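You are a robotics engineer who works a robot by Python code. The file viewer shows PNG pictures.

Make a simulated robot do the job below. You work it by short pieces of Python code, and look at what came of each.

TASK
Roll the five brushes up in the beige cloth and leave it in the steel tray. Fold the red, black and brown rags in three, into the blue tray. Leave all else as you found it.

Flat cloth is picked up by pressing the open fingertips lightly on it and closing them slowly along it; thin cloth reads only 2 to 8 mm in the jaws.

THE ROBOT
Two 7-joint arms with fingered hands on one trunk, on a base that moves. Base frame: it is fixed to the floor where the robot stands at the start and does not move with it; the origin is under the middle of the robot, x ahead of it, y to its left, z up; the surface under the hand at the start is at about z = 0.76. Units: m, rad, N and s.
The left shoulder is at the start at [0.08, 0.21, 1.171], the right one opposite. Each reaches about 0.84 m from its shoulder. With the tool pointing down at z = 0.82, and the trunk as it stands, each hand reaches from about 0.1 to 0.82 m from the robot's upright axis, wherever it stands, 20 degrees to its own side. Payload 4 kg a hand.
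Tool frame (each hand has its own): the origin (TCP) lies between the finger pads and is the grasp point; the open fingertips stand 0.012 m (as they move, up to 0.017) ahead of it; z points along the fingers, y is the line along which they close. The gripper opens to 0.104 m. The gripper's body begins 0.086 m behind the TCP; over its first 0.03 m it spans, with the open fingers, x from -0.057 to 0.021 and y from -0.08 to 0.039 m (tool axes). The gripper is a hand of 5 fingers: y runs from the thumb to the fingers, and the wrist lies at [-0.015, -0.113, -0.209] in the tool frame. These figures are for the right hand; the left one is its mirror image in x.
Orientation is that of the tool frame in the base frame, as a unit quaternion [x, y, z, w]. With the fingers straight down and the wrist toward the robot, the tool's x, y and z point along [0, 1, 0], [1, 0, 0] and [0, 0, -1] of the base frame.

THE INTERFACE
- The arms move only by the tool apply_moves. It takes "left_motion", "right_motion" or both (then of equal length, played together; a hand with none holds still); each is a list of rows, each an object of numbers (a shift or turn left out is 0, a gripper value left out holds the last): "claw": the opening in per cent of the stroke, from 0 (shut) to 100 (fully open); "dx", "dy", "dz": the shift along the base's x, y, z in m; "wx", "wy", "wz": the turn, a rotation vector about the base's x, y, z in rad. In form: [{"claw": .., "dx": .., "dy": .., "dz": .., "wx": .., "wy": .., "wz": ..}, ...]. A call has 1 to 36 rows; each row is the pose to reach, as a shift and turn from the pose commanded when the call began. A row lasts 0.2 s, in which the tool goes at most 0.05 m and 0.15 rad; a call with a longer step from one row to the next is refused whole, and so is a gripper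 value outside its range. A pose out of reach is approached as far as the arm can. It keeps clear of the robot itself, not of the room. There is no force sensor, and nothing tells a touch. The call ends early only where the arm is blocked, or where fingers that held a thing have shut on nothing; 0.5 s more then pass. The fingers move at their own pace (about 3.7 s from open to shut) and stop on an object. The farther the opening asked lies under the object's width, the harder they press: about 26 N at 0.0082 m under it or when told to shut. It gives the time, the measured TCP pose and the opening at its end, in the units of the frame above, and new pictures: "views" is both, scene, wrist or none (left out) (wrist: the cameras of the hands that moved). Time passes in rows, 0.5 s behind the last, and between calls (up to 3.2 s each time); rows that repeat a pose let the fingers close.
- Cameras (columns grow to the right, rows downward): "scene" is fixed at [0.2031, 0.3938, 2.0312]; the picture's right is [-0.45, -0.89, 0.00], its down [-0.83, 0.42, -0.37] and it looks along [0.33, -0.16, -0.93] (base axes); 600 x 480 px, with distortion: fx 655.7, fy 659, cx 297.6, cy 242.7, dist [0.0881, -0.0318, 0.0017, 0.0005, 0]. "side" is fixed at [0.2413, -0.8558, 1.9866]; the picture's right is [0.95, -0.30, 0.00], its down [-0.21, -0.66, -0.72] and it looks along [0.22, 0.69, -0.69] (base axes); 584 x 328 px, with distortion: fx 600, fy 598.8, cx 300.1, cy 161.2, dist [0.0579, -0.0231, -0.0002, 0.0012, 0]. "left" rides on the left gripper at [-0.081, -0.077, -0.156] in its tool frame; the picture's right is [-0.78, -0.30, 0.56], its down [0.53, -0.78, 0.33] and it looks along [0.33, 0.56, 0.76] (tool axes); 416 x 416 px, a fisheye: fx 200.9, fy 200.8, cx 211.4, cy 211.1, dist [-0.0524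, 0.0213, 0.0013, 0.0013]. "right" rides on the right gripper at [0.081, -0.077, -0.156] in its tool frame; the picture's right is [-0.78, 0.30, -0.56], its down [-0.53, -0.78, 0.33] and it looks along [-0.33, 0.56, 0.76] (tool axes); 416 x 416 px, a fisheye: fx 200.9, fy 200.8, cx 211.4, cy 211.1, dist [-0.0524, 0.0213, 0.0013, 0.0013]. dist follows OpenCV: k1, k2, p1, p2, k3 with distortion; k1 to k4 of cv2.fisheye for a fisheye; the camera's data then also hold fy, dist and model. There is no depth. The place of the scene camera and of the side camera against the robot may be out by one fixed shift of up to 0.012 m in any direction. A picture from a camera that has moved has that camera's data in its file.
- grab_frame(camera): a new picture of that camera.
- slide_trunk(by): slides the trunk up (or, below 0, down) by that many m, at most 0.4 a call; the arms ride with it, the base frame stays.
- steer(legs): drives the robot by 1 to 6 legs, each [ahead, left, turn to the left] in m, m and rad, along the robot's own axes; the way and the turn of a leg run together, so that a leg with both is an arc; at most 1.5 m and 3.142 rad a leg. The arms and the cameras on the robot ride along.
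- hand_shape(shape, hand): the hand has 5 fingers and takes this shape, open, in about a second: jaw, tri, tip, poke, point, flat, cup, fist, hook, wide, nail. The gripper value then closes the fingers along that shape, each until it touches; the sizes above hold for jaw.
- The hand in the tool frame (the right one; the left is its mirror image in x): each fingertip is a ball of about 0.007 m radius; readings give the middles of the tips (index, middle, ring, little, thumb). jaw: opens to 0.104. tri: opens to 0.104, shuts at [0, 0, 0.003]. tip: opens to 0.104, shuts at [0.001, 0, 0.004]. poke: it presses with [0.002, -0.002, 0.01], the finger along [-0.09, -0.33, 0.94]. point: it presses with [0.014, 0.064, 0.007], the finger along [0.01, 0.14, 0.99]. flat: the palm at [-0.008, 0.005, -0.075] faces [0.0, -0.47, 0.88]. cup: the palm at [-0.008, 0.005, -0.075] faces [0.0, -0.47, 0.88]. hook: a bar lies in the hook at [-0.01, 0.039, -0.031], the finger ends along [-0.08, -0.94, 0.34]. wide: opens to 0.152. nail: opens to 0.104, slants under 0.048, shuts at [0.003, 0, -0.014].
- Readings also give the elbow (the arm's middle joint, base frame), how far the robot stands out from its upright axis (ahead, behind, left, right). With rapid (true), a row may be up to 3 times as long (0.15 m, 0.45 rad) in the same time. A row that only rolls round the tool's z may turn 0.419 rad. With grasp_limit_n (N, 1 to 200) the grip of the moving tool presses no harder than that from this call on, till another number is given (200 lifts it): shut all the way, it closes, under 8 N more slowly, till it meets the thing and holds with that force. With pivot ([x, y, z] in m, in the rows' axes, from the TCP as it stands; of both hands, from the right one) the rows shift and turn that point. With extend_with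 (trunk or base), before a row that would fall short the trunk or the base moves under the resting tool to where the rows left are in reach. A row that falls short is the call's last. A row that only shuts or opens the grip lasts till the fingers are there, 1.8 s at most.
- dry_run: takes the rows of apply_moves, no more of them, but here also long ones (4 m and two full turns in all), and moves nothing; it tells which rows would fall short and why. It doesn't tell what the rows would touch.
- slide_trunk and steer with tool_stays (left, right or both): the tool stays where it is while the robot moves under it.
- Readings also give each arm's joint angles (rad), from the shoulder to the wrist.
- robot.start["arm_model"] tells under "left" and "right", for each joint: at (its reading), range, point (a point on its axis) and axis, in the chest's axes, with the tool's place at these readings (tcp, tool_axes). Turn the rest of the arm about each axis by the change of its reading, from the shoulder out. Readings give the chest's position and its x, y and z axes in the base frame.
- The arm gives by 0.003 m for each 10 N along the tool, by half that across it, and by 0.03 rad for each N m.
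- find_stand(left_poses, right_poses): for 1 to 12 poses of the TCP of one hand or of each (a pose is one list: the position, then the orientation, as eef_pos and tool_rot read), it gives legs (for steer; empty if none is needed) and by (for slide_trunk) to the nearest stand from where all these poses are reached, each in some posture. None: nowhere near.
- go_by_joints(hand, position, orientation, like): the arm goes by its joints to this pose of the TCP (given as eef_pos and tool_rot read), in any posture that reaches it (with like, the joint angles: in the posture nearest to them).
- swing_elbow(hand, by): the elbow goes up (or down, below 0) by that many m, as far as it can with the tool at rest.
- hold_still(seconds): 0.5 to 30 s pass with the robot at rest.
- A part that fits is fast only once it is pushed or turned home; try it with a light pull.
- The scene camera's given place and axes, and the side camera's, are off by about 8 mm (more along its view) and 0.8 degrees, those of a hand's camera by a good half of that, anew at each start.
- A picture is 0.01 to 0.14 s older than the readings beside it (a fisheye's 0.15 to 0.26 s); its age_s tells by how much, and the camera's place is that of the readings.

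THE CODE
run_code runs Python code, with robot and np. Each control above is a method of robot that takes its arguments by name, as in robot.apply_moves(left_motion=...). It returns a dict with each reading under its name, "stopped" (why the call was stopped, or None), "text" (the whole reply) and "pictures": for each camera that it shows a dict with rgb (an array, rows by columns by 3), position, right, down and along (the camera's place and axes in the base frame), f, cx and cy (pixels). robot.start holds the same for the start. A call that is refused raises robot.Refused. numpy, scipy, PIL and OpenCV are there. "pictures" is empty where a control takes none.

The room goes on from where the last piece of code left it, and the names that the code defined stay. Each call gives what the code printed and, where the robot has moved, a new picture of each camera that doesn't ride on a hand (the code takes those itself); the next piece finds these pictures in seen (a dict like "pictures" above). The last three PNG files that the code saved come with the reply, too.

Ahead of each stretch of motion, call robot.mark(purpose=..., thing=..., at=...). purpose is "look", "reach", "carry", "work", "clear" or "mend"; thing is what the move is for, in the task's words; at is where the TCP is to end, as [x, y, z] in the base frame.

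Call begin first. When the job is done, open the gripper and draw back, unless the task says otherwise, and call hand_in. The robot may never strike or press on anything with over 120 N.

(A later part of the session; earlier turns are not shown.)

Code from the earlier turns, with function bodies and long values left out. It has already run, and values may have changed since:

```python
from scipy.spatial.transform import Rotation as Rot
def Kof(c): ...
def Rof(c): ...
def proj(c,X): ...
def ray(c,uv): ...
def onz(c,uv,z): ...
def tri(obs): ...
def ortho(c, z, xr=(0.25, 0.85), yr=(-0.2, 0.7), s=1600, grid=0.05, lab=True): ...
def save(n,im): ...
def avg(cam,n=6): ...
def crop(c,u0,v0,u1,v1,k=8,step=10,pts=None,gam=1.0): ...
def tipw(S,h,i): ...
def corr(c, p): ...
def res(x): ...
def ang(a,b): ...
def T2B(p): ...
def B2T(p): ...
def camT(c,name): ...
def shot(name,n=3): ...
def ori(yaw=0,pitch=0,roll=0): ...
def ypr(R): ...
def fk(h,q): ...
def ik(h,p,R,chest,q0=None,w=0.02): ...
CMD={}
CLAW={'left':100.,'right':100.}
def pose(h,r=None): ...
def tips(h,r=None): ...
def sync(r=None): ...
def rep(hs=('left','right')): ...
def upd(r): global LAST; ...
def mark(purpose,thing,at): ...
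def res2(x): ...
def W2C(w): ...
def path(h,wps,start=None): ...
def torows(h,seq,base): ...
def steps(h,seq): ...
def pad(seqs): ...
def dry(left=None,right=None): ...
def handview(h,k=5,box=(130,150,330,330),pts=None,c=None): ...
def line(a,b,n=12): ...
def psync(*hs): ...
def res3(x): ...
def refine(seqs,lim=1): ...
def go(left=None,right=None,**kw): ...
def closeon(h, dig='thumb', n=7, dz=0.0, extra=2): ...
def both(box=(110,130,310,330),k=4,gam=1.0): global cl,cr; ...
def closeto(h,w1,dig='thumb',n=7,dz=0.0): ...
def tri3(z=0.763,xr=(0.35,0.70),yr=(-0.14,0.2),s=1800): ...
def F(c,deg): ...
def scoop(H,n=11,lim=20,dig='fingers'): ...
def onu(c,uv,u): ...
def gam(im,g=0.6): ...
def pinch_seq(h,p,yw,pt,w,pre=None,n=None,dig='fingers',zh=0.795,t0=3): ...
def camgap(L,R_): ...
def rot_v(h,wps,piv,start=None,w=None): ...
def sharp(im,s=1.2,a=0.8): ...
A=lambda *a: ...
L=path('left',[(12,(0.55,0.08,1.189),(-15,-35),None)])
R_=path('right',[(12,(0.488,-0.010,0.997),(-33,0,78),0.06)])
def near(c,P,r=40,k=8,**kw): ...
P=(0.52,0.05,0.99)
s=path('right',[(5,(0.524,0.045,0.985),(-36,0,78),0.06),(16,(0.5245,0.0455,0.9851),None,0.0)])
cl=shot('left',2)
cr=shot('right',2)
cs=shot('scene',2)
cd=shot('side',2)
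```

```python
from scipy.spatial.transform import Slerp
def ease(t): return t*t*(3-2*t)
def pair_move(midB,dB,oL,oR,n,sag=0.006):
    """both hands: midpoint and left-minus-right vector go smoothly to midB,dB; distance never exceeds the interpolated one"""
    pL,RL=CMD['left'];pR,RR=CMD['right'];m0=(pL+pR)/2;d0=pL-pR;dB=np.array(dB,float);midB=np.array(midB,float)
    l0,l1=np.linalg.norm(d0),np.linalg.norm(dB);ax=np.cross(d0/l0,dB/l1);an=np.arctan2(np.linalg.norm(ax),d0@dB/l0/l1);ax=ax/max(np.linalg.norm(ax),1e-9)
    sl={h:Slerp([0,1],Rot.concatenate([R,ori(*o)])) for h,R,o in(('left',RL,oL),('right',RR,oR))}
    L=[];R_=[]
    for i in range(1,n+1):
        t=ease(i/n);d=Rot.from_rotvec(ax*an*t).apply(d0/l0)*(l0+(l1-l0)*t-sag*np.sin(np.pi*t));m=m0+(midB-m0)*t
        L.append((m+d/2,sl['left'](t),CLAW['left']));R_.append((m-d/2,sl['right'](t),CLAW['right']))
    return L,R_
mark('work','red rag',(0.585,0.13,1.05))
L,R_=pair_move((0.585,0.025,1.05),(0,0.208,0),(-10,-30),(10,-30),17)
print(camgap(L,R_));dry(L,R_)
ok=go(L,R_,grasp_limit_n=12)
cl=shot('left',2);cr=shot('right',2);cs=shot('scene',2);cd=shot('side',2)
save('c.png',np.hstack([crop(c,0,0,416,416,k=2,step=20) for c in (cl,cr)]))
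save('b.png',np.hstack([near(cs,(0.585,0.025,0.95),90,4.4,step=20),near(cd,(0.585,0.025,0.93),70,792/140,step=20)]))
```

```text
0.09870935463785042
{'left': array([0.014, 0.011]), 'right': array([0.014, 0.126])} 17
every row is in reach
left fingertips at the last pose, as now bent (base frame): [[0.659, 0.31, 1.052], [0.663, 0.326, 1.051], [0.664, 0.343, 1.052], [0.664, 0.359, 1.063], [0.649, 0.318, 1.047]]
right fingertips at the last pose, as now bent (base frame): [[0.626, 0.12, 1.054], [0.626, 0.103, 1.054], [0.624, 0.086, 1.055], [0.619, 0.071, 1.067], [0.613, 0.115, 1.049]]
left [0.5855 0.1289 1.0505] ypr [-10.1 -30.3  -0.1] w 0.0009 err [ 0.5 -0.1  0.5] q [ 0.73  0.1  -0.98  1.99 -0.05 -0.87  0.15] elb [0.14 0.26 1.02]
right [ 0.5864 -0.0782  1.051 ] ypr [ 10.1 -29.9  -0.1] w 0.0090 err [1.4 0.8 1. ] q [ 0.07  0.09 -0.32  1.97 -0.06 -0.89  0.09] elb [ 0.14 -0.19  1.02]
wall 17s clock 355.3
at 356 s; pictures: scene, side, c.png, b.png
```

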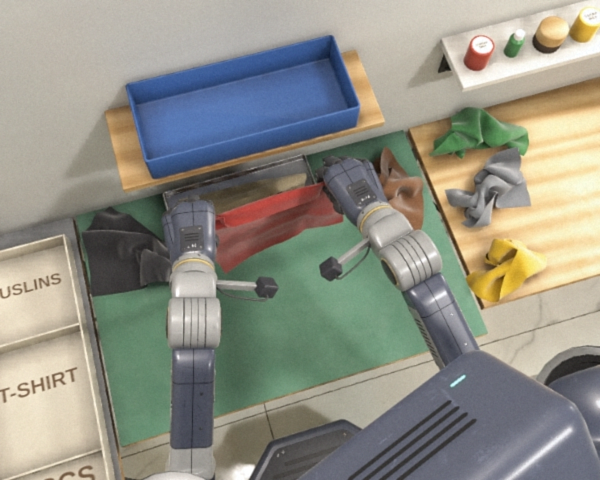

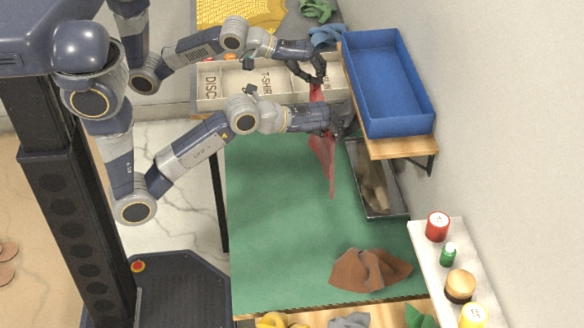

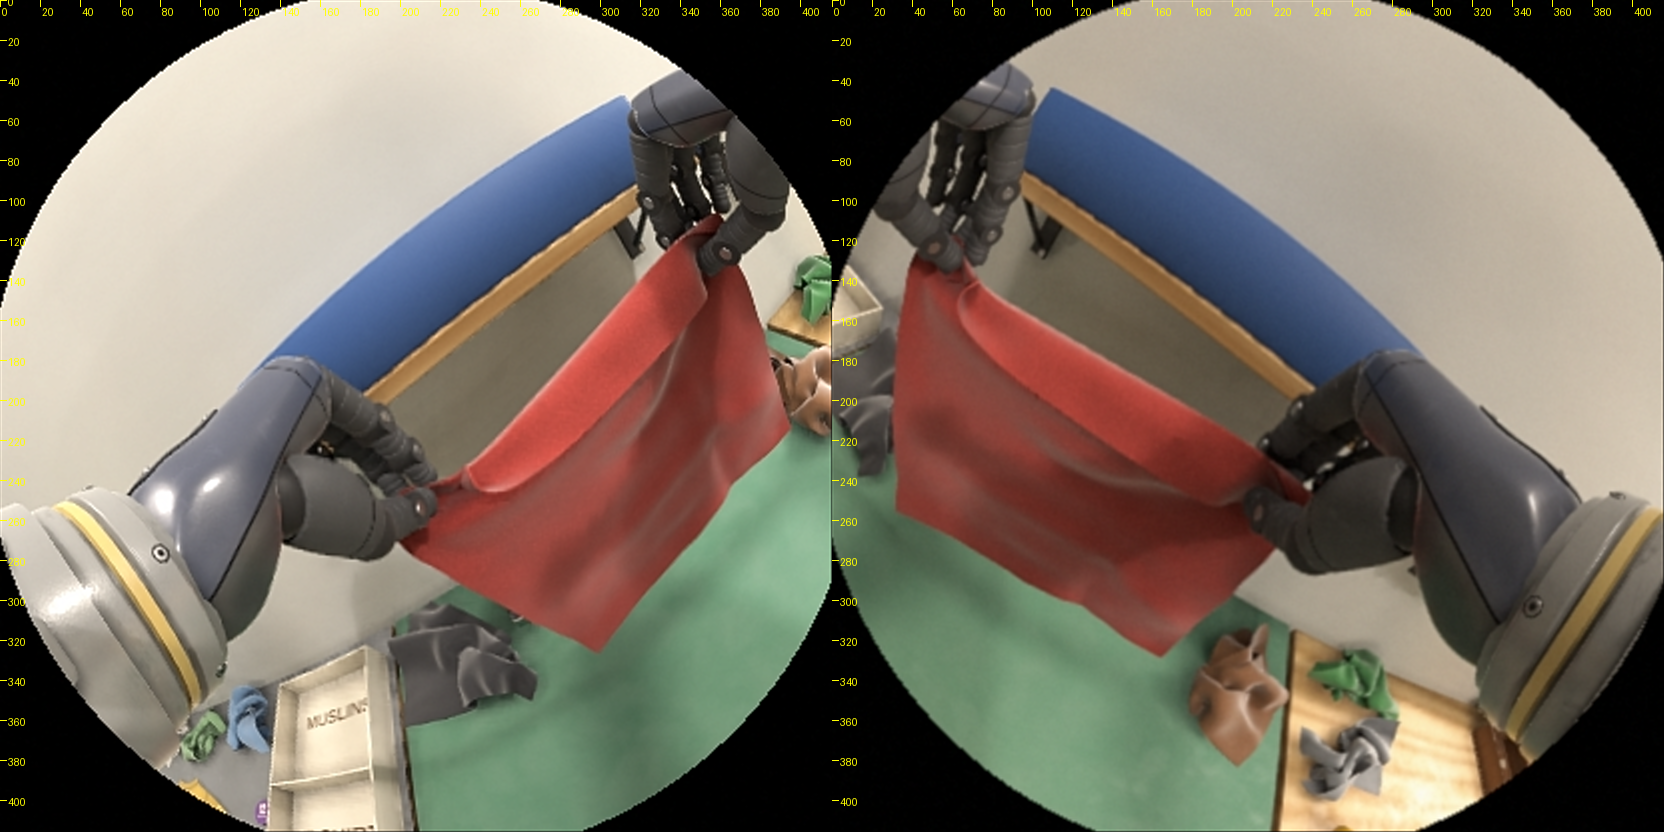

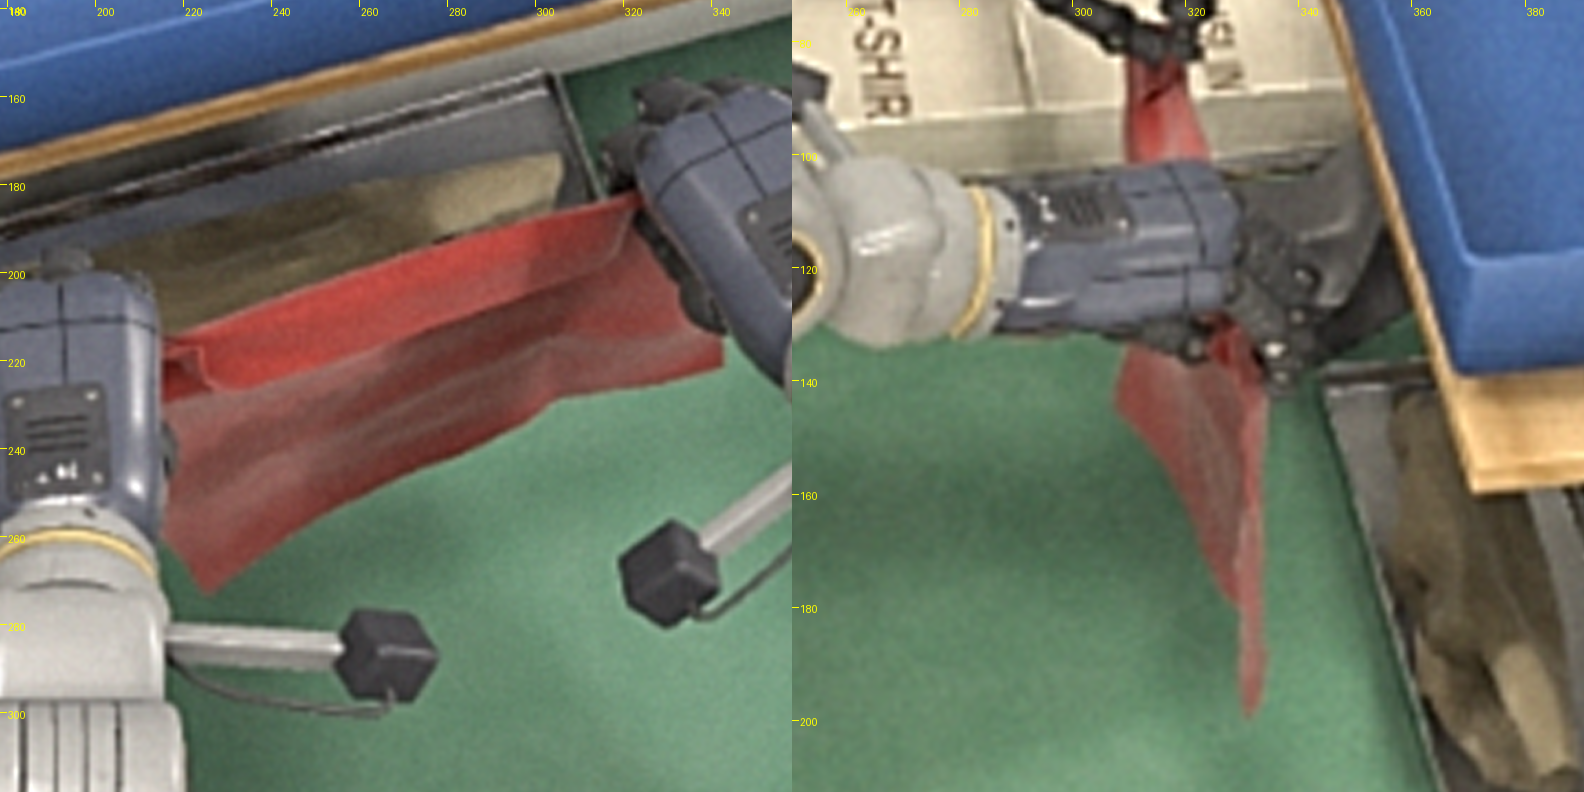

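```python
a,e=tri([(cl,A(299,326.5)),(cr,A(32,256)),(cs,A(225.5,273))]);print(a,e)
b,e=tri([(cl,A(395.5,214)),(cr,A(164,329)),(cs,A(343,221.5)),(cd,A(331,200))]);print(b,e,np.linalg.norm(a-b))
print(tri([(cl,A(245,246)),(cr,A(64,155)),(cs,A(229,227.5))]),tri([(cl,A(232,233)),(cr,A(69,141))]))
```

```text
[0.564  0.1198 0.8362] [0.0024, 0.0005, 0.002]
[ 0.5893 -0.1234  0.8703] [0.0039, 0.0012, 0.0015, 0.0015] 0.24689282418792322
(array([0.5676, 0.0949, 1.0398]), [0.0017, 0.0021, 0.0012]) (array([0.5759, 0.099 , 1.0528]), [0.0009, 0.0009])
at 356 s; pictures: none, as the robot has not moved
```

```python
mark('work','red rag',(0.402,0.124,0.778))
L=path('left',[(5,(0.622,0.124,0.982),(-9,-25),None),(8,(0.585,0.124,0.945),(-8,-22),None),(17,(0.435,0.124,0.815),(-6,-10),None),(20,(0.403,0.124,0.790),(-6,-5),None),(22,(0.402,0.124,0.777),(-6,-2),None)])
R_=path('right',[(5,(0.622,-0.082,0.952),(9,-25),None),(8,(0.587,-0.082,0.918),(8,-22),None),(17,(0.459,-0.082,0.808),(4,-10),None),(20,(0.432,-0.082,0.789),(4,-5),None),(22,(0.431,-0.082,0.778),(4,-2),None)])
print(camgap(L,R_));dry(L,R_)
ok=go(L,R_,grasp_limit_n=12)
cs=shot('scene',2);cl=shot('left',2);cr=shot('right',2)
save('a.png',tri3(0.764,(0.35,0.69),(-0.15,0.19),1500))
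save('c.png',np.hstack([crop(cl,160,60,416,316,k=3.2,step=20),crop(cr,0,60,256,316,k=3.2,step=20)]))
```

```text
0.06692234706747743
{'left': array([0.024, 0.033]), 'right': array([0.028, 0.033])} 22
every row is in reach
left fingertips at the last pose, as now bent (base frame): [[0.478, 0.338, 0.774], [0.481, 0.355, 0.774], [0.481, 0.371, 0.777], [0.486, 0.385, 0.79], [0.467, 0.346, 0.776]]
right fingertips at the last pose, as now bent (base frame): [[0.475, 0.142, 0.776], [0.472, 0.127, 0.777], [0.467, 0.11, 0.778], [0.467, 0.096, 0.791], [0.461, 0.14, 0.779]]
left [0.4019 0.1245 0.7779] ypr [-6.  -2.1  0.1] w 0.0006 err [-0.1  0.5  0.9] q [ 0.51 -0.49 -0.54  1.66 -0.22 -0.56 -0.06] elb [-0.01  0.17  1.06]
right [ 0.4316 -0.081   0.7787] ypr [ 4.  -1.8  0.1] w 0.0090 err [0.6 1.  0.7] q [ 0.05 -0.29 -0.34  1.6  -0.32 -0.68  0.35] elb [ 0.03 -0.19  1.04]
wall 22s clock 360.7
at 361 s; pictures: scene, side, a.png, c.png
```

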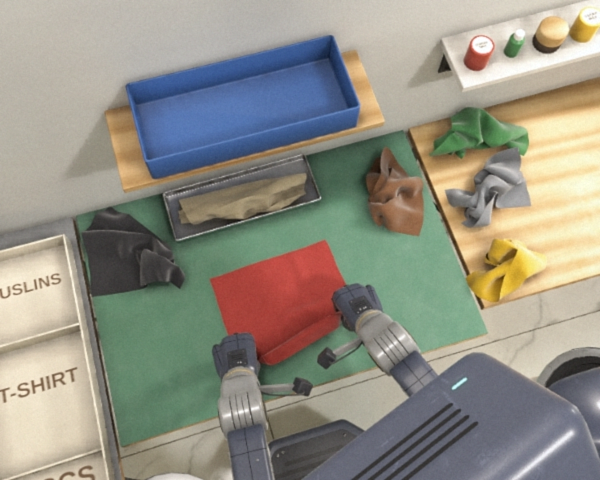

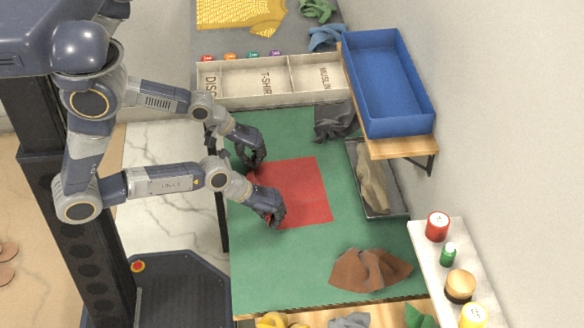

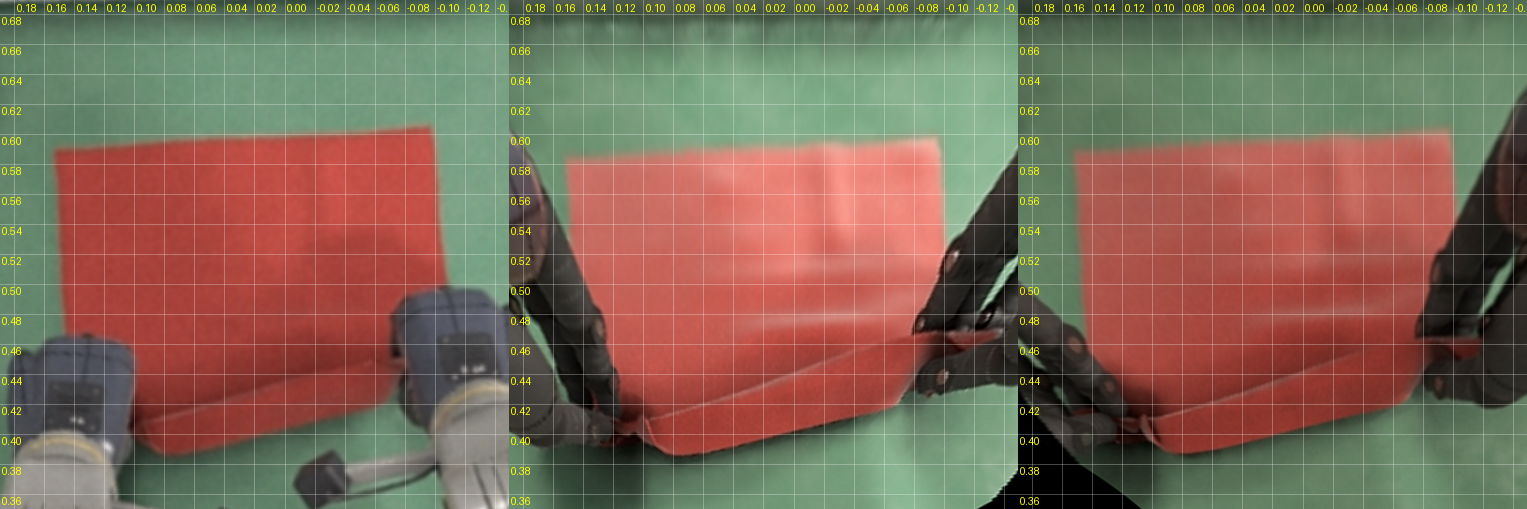

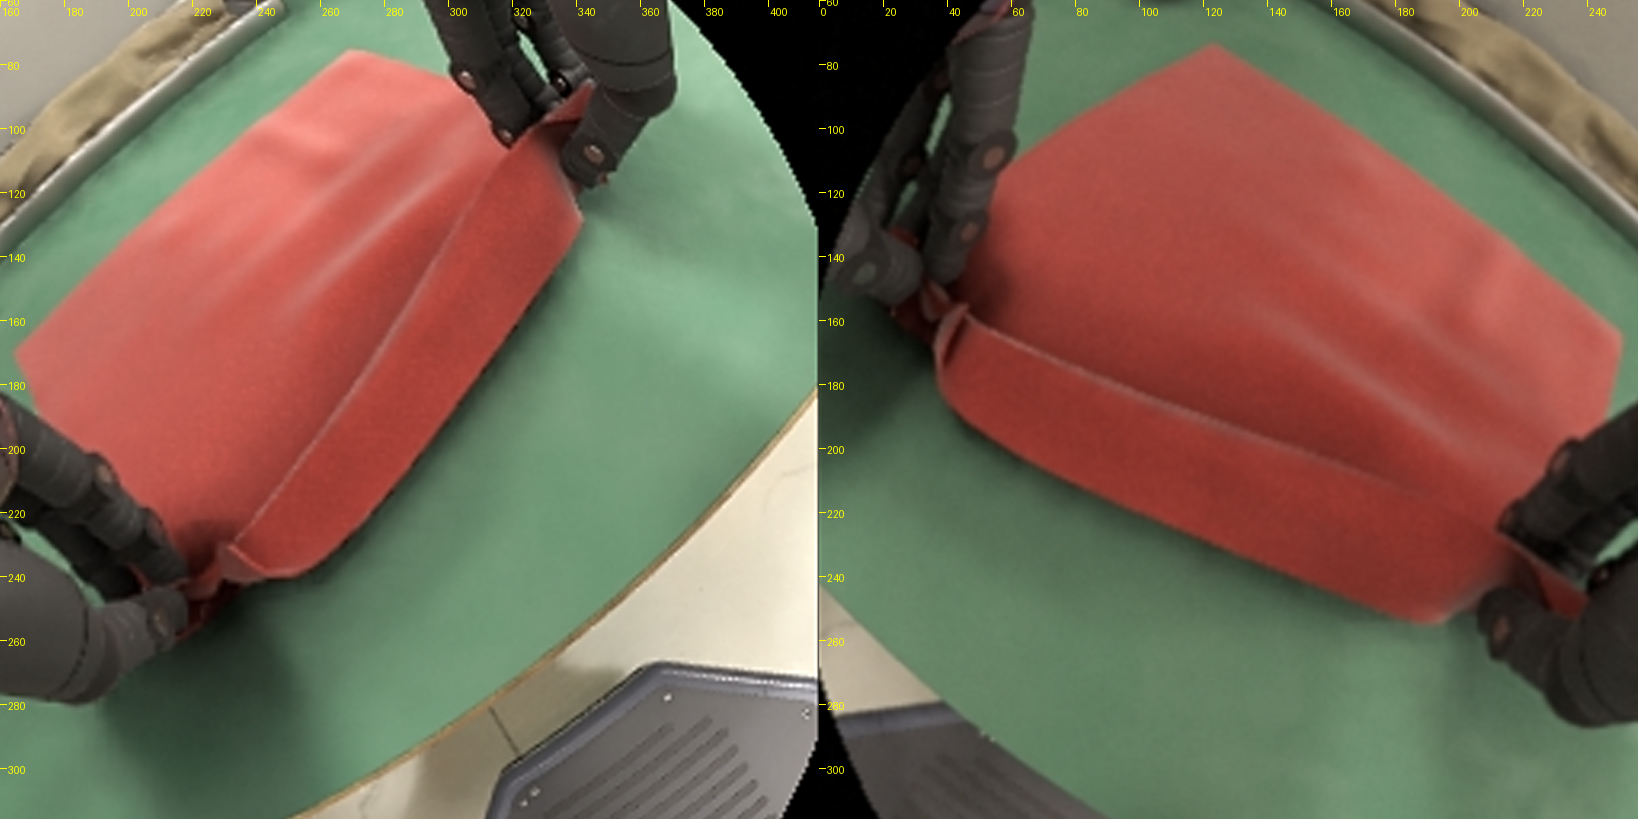

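```python
mark('reach','red rag',(0.506,0.127,0.805))
L=path('left',[(7,(0.380,0.1262,0.776),None,0.045),(10,(0.385,0.127,0.812),None,None),(16,(0.505,0.127,0.81),(-2,-2),0.045)])
R_=path('right',[(7,(0.409,-0.0835,0.777),None,0.045),(10,(0.412,-0.084,0.812),None,None),(16,(0.518,-0.083,0.81),(9,-2),0.045)])
print(camgap(L,R_))
ok=go(L,R_)
cs=shot('scene',3);cl=shot('left',3);cr=shot('right',3)
save('a.png',tri3(0.763,(0.32,0.64),(-0.13,0.18),1750))
save('c.png',np.hstack([crop(c,0,0,416,416,k=2,step=20) for c in (cl,cr)]))
```

```text
0.06494282537911253
left [0.505  0.1279 0.8108] ypr [-2.1 -1.8  0.4] w 0.0437 err [0.  0.9 0.8] q [ 0.62 -0.09 -0.87  1.55 -0.27 -0.83  0.3 ] elb [0.09 0.22 1.02]
right [ 0.5193 -0.0828  0.8114] ypr [ 8.5 -1.8 -0.1] w 0.0443 err [1.3 0.2 1.4] q [ 0.03 -0.01 -0.3   1.5  -0.1  -0.82  0.15] elb [ 0.11 -0.19  1.02]
wall 10s clock 364.5
at 364 s; pictures: scene, side, a.png, c.png
```

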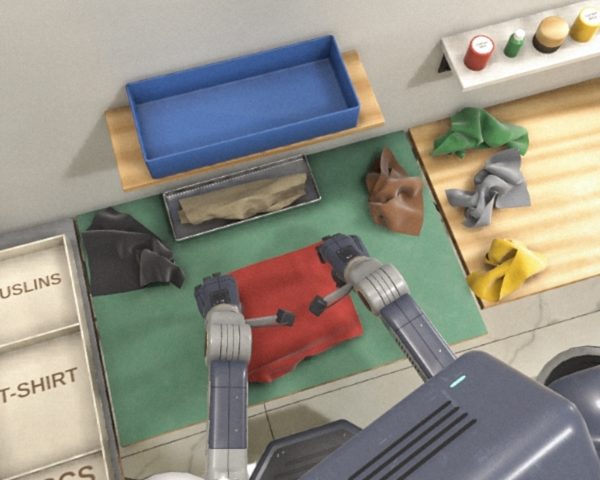

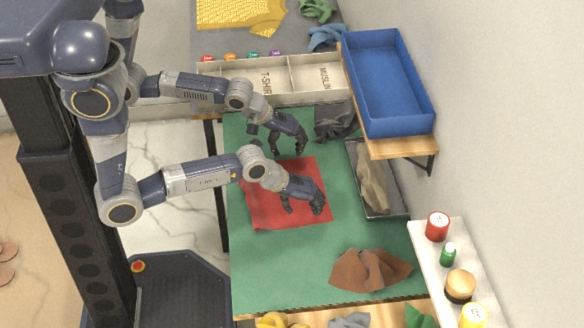

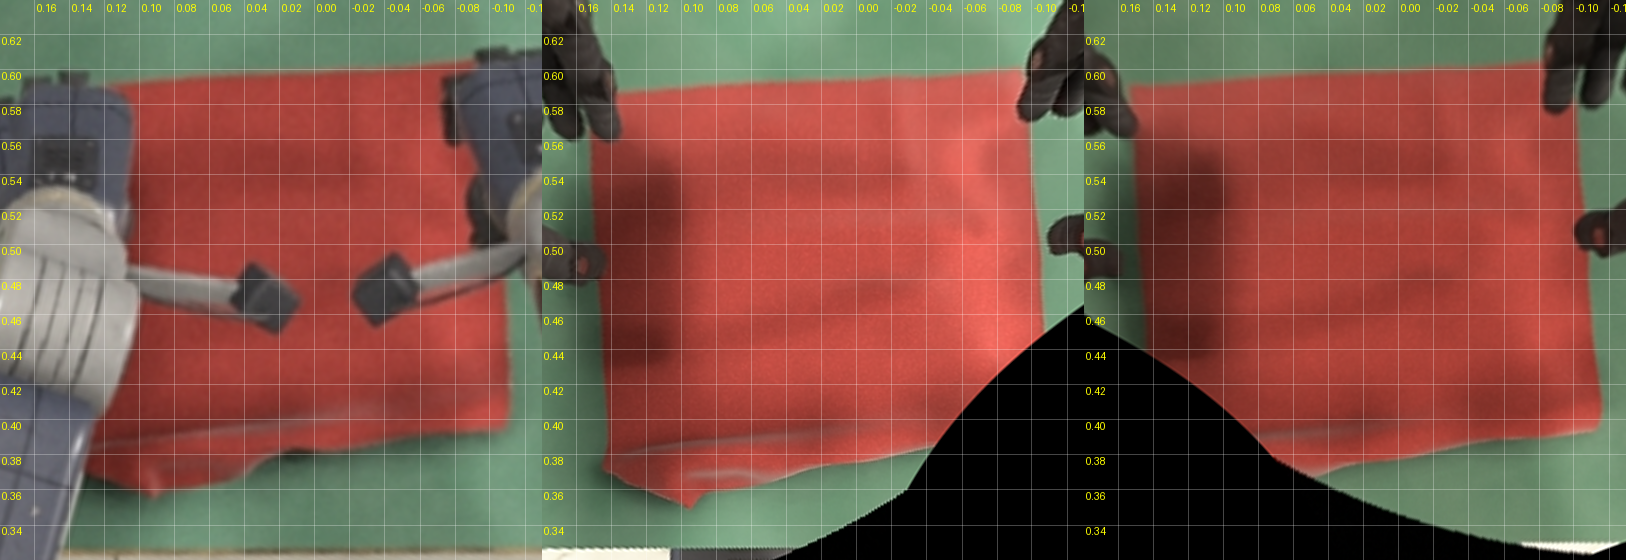

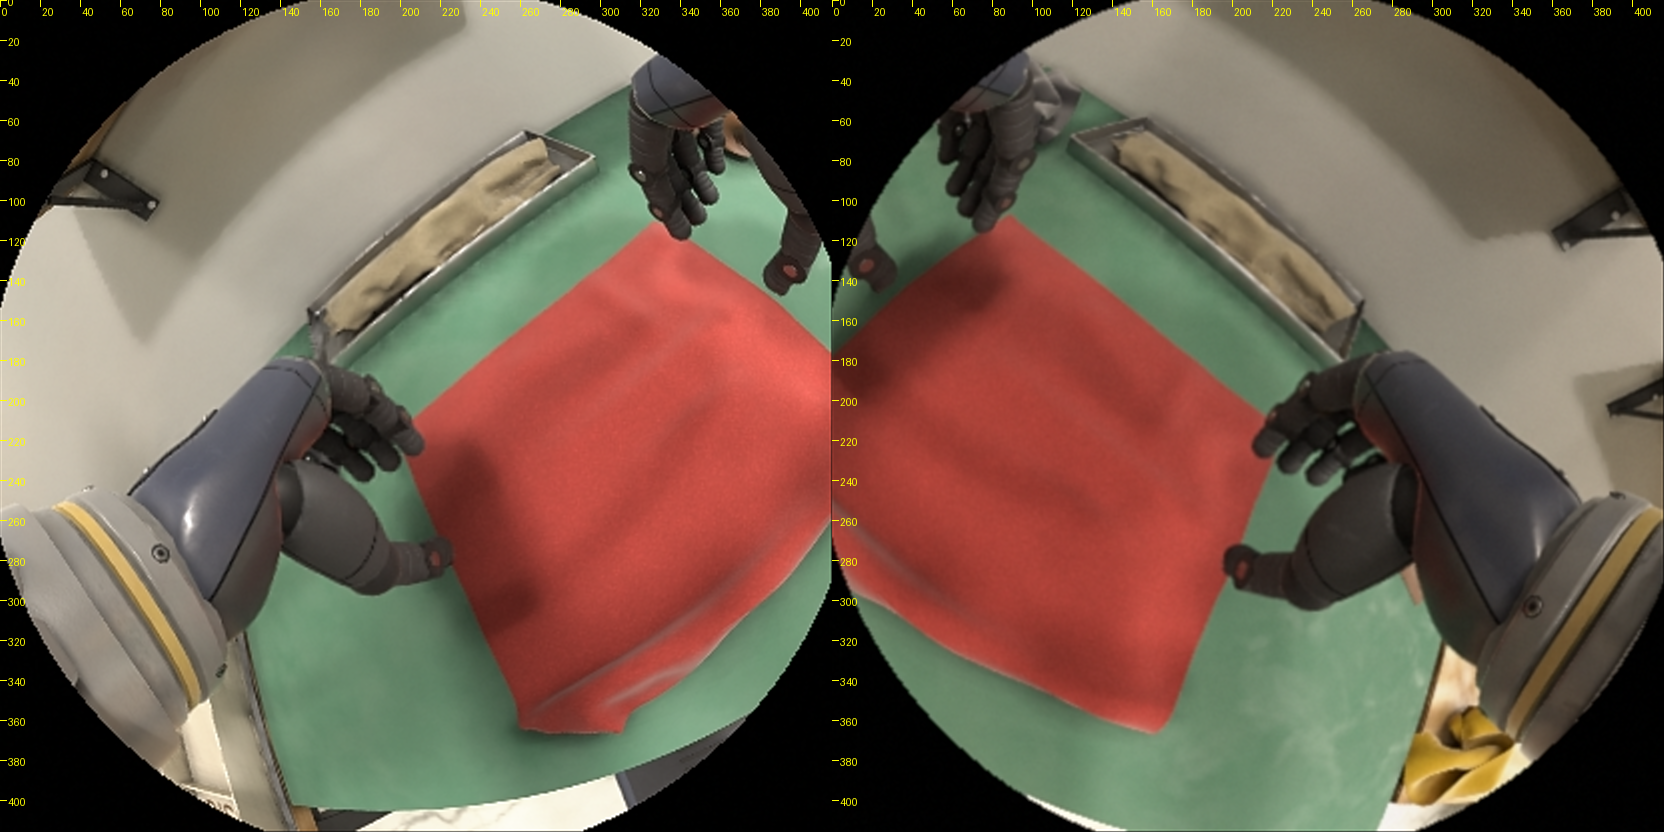

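```python
mark('work','red rag',(0.53,0.127,0.768))
L=pinch_seq('left',(0.510,0.1265,0.7668),-1,-1.8,0.042,t0=2,zh=0.79)
R_=pinch_seq('right',(0.523,-0.084,0.7672),8,-1.8,0.042,t0=2,zh=0.79)
print(camgap(L,R_))
ok=go(L,R_,grasp_limit_n=12)
for h in('left','right'):print(h,np.round(tips(h)[[0,1,4]],4).tolist())
cs=shot('scene',2);cl=shot('left',2);cr=shot('right',2)
save('a.png',tri3(0.763,(0.34,0.66),(-0.13,0.18),1750))
save('c.png',np.hstack([crop(cl,160,90,416,346,k=3.2,step=20),crop(cr,0,90,256,346,k=3.2,step=20)]))
```

```text
0.05895225574360791
left [0.5316 0.1261 0.7701] ypr [-1.2 -2.   0. ] w 0.0102 err [ 0.6 -0.1  3.2] q [ 0.56  0.06 -0.92  1.32 -0.27 -0.74  0.51] elb [0.13 0.25 1.02]
right [ 0.5452 -0.0803  0.7706] ypr [ 8.1 -1.9 -0.1] w 0.0118 err [1.4 0.8 3.3] q [ 0.01  0.09 -0.3   1.27 -0.11 -0.69  0.21] elb [ 0.14 -0.19  1.02]
wall 13s clock 368.3
left [[0.54, 0.1206, 0.7672], [0.5408, 0.1366, 0.767], [0.5256, 0.1244, 0.7697]]
right [[0.5538, -0.0741, 0.7681], [0.5552, -0.0903, 0.7682], [0.54, -0.0786, 0.7704]]
at 368 s; pictures: scene, side, a.png, c.png
```

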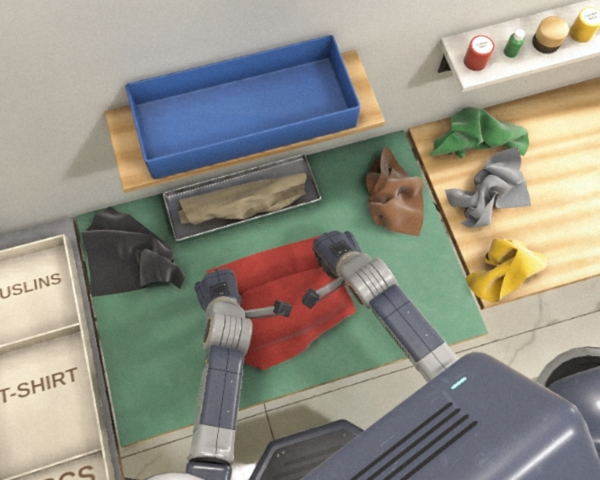

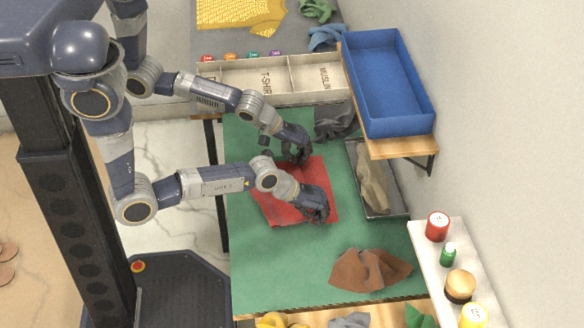

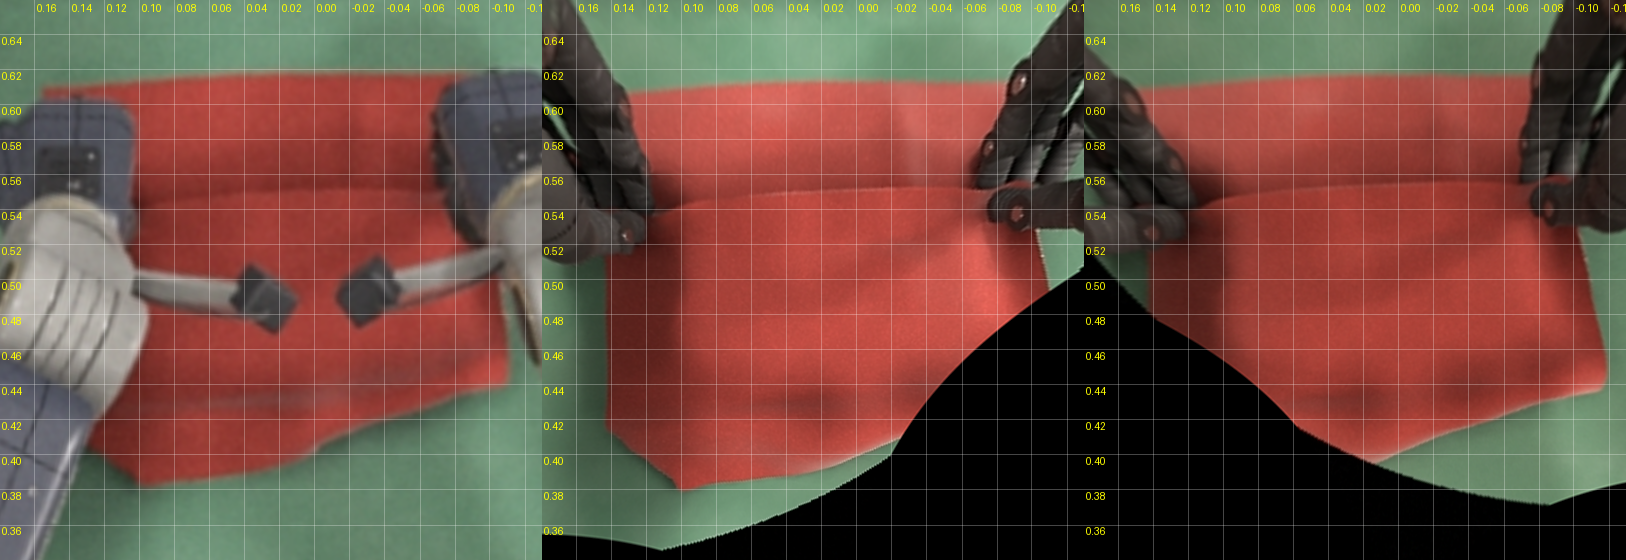

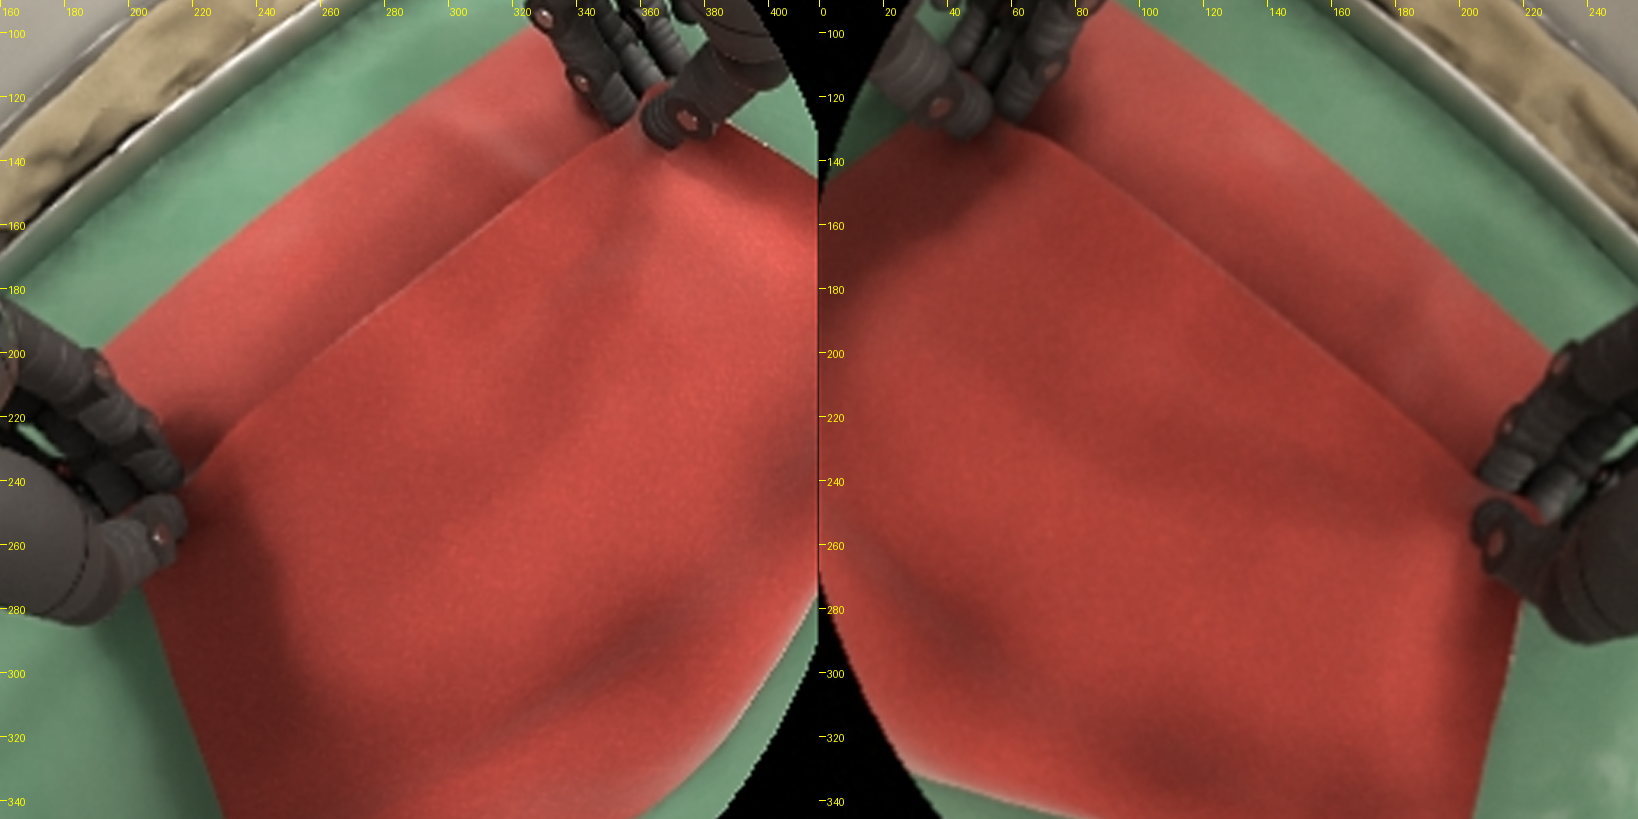

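```python
mark('carry','red rag',(0.56,0.126,1.15))
L=path('left',[(2,(0.531,0.126,0.783),None,0.0),(7,(0.528,0.126,0.90),(-3,-8),None),(14,(0.56,0.126,1.15),(-6,-22),None)])
R_=path('right',[(2,(0.544,-0.081,0.784),None,0.0),(7,(0.536,-0.082,0.90),(7,-8),None),(14,(0.56,-0.083,1.15),(6,-22),None)])
print(camgap(L,R_));dry(L,R_)
ok=go(L,R_,grasp_limit_n=12)
cl=shot('left',2);cr=shot('right',2);cs=shot('scene',2);cd=shot('side',2)
save('c.png',np.hstack([crop(cl,160,90,416,376,k=3.2,step=20),crop(cr,0,90,256,376,k=3.2,step=20)]))
save('b.png',np.hstack([near(cs,(0.56,0.025,1.05),90,4.4,step=20),near(cd,(0.56,0.025,1.07),70,792/140,step=20)]))
```

```text
0.05876206212859479
{'left': array([0.048, 0.048]), 'right': array([0.048, 0.047])} 14
every row is in reach
left fingertips at the last pose, as now bent (base frame): [[0.634, 0.313, 1.152], [0.639, 0.328, 1.152], [0.64, 0.344, 1.154], [0.642, 0.36, 1.166], [0.621, 0.321, 1.149]]
right fingertips at the last pose, as now bent (base frame): [[0.6, 0.119, 1.152], [0.598, 0.103, 1.152], [0.595, 0.086, 1.154], [0.591, 0.072, 1.165], [0.586, 0.117, 1.149]]
left [0.5601 0.1261 1.1507] ypr [ -5.8 -22.    0.1] w 0.0022 err [0.1 0.1 0.7] q [ 0.42  0.6  -0.83  2.14  0.04 -1.58  0.48] elb [0.27 0.31 1.06]
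right [ 0.5609 -0.0822  1.151 ] ypr [  5.9 -21.8   0.3] w 0.0062 err [0.9 0.8 1. ] q [-0.04  0.46 -0.28  2.13 -0.09 -1.57  0.2 ] elb [ 0.25 -0.19  1.04]
wall 22s clock 371.9
at 373 s; pictures: scene, side, c.png, b.png
```

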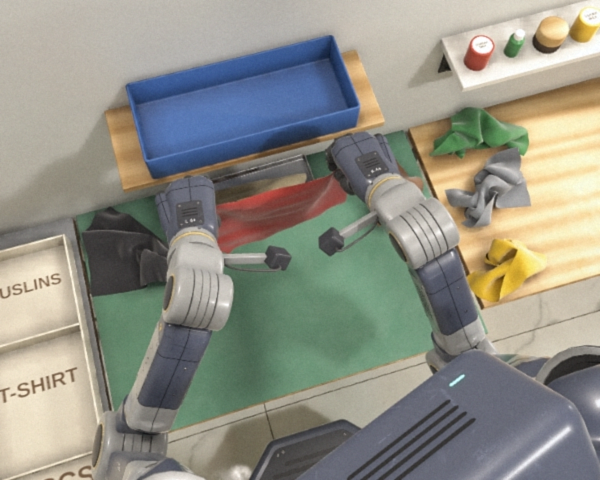

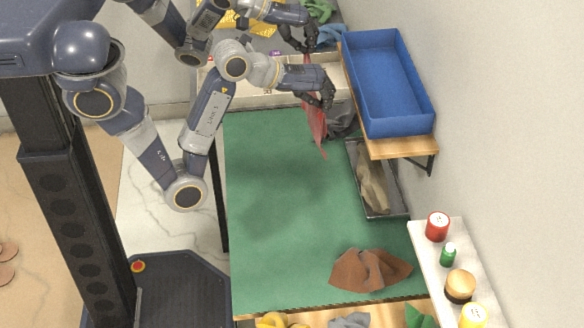

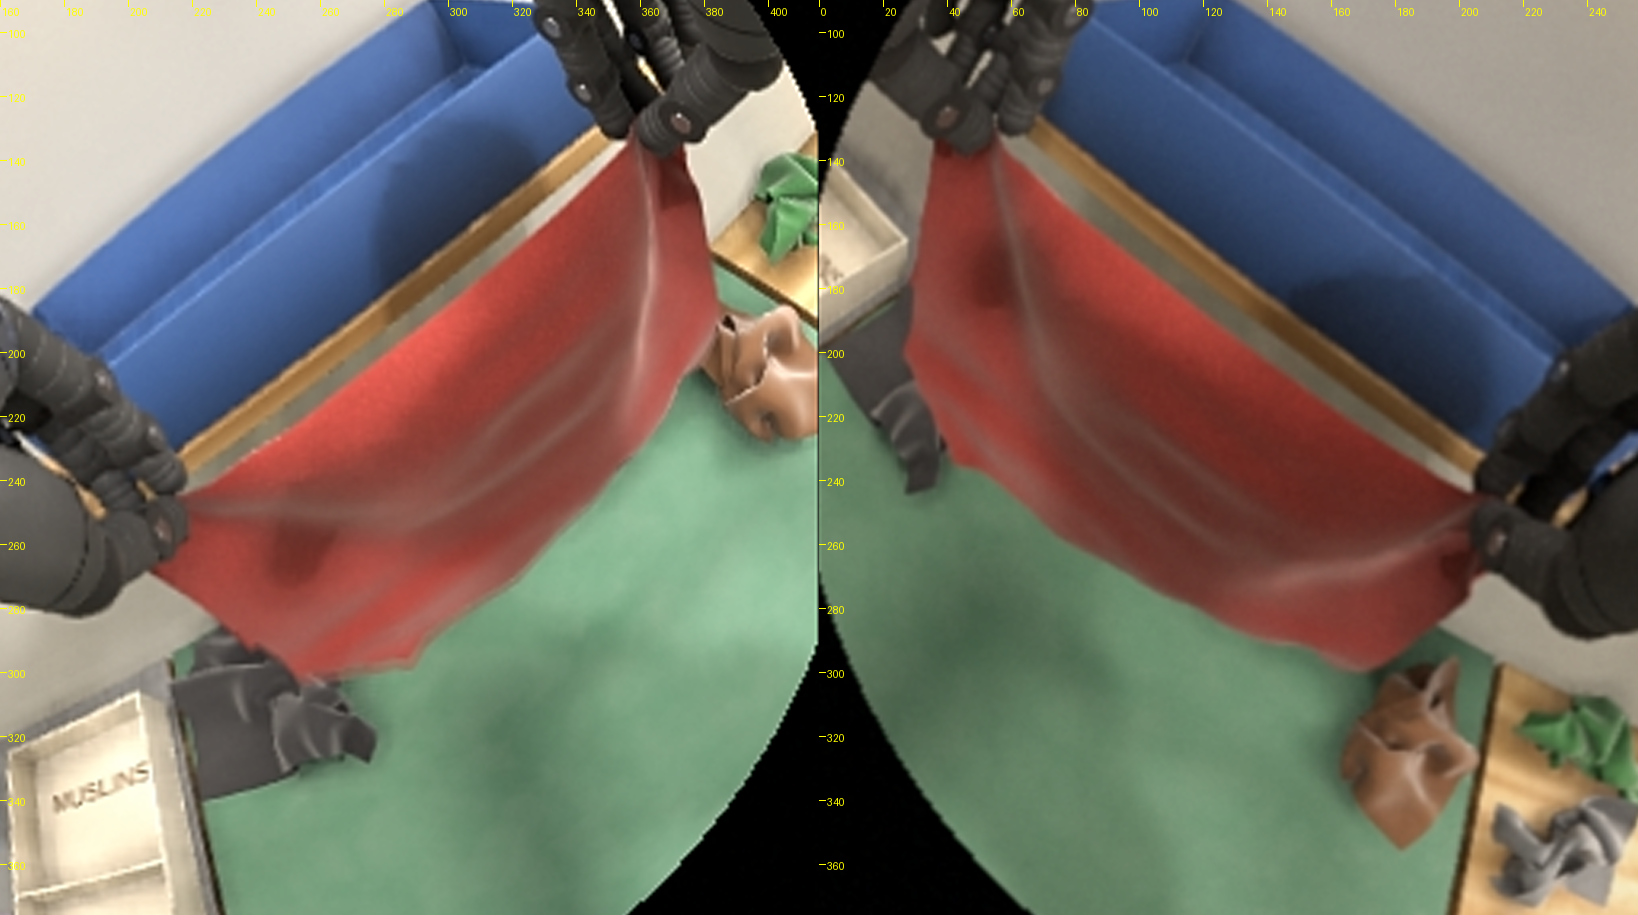

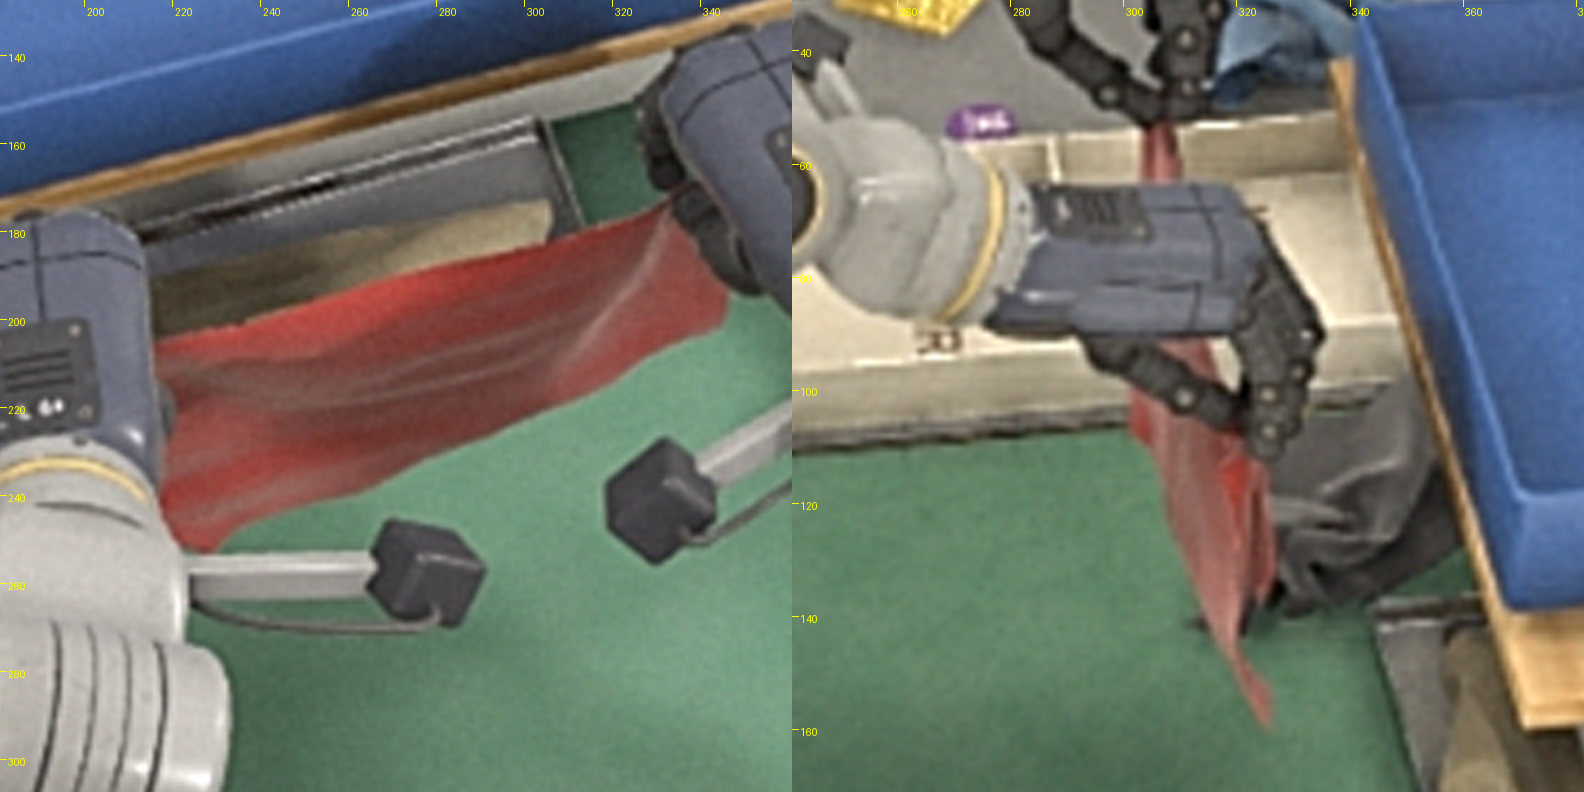

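```python
cl=shot('left',1);cr=shot('right',1)
save('a.png',np.hstack([crop(sharp(cl['rgb']),215,250,315,320,k=9),crop(sharp(cr['rgb']),10,175,80,245,k=9)]))
print(tri([(cl,A(254,302)),(cr,A(27,200))]),tri([(cl,A(289,299)),(cr,A(42,234))]))
print(tri([(cl,A(384,196)),(cr,A(170,299)),(cd,A(326,160))]))
cd=shot('side',6);save('b.png',crop(sharp(cd['rgb']),290,85,345,165,k=11))
```

```text
(array([0.5506, 0.1472, 1.0255]), [0.0, 0.0]) (array([0.5453, 0.1073, 0.9866]), [0.001, 0.001])
(array([ 0.5758, -0.1128,  1.002 ]), [0.0021, 0.0019, 0.0003])
at 373 s; pictures: a.png, b.png
```

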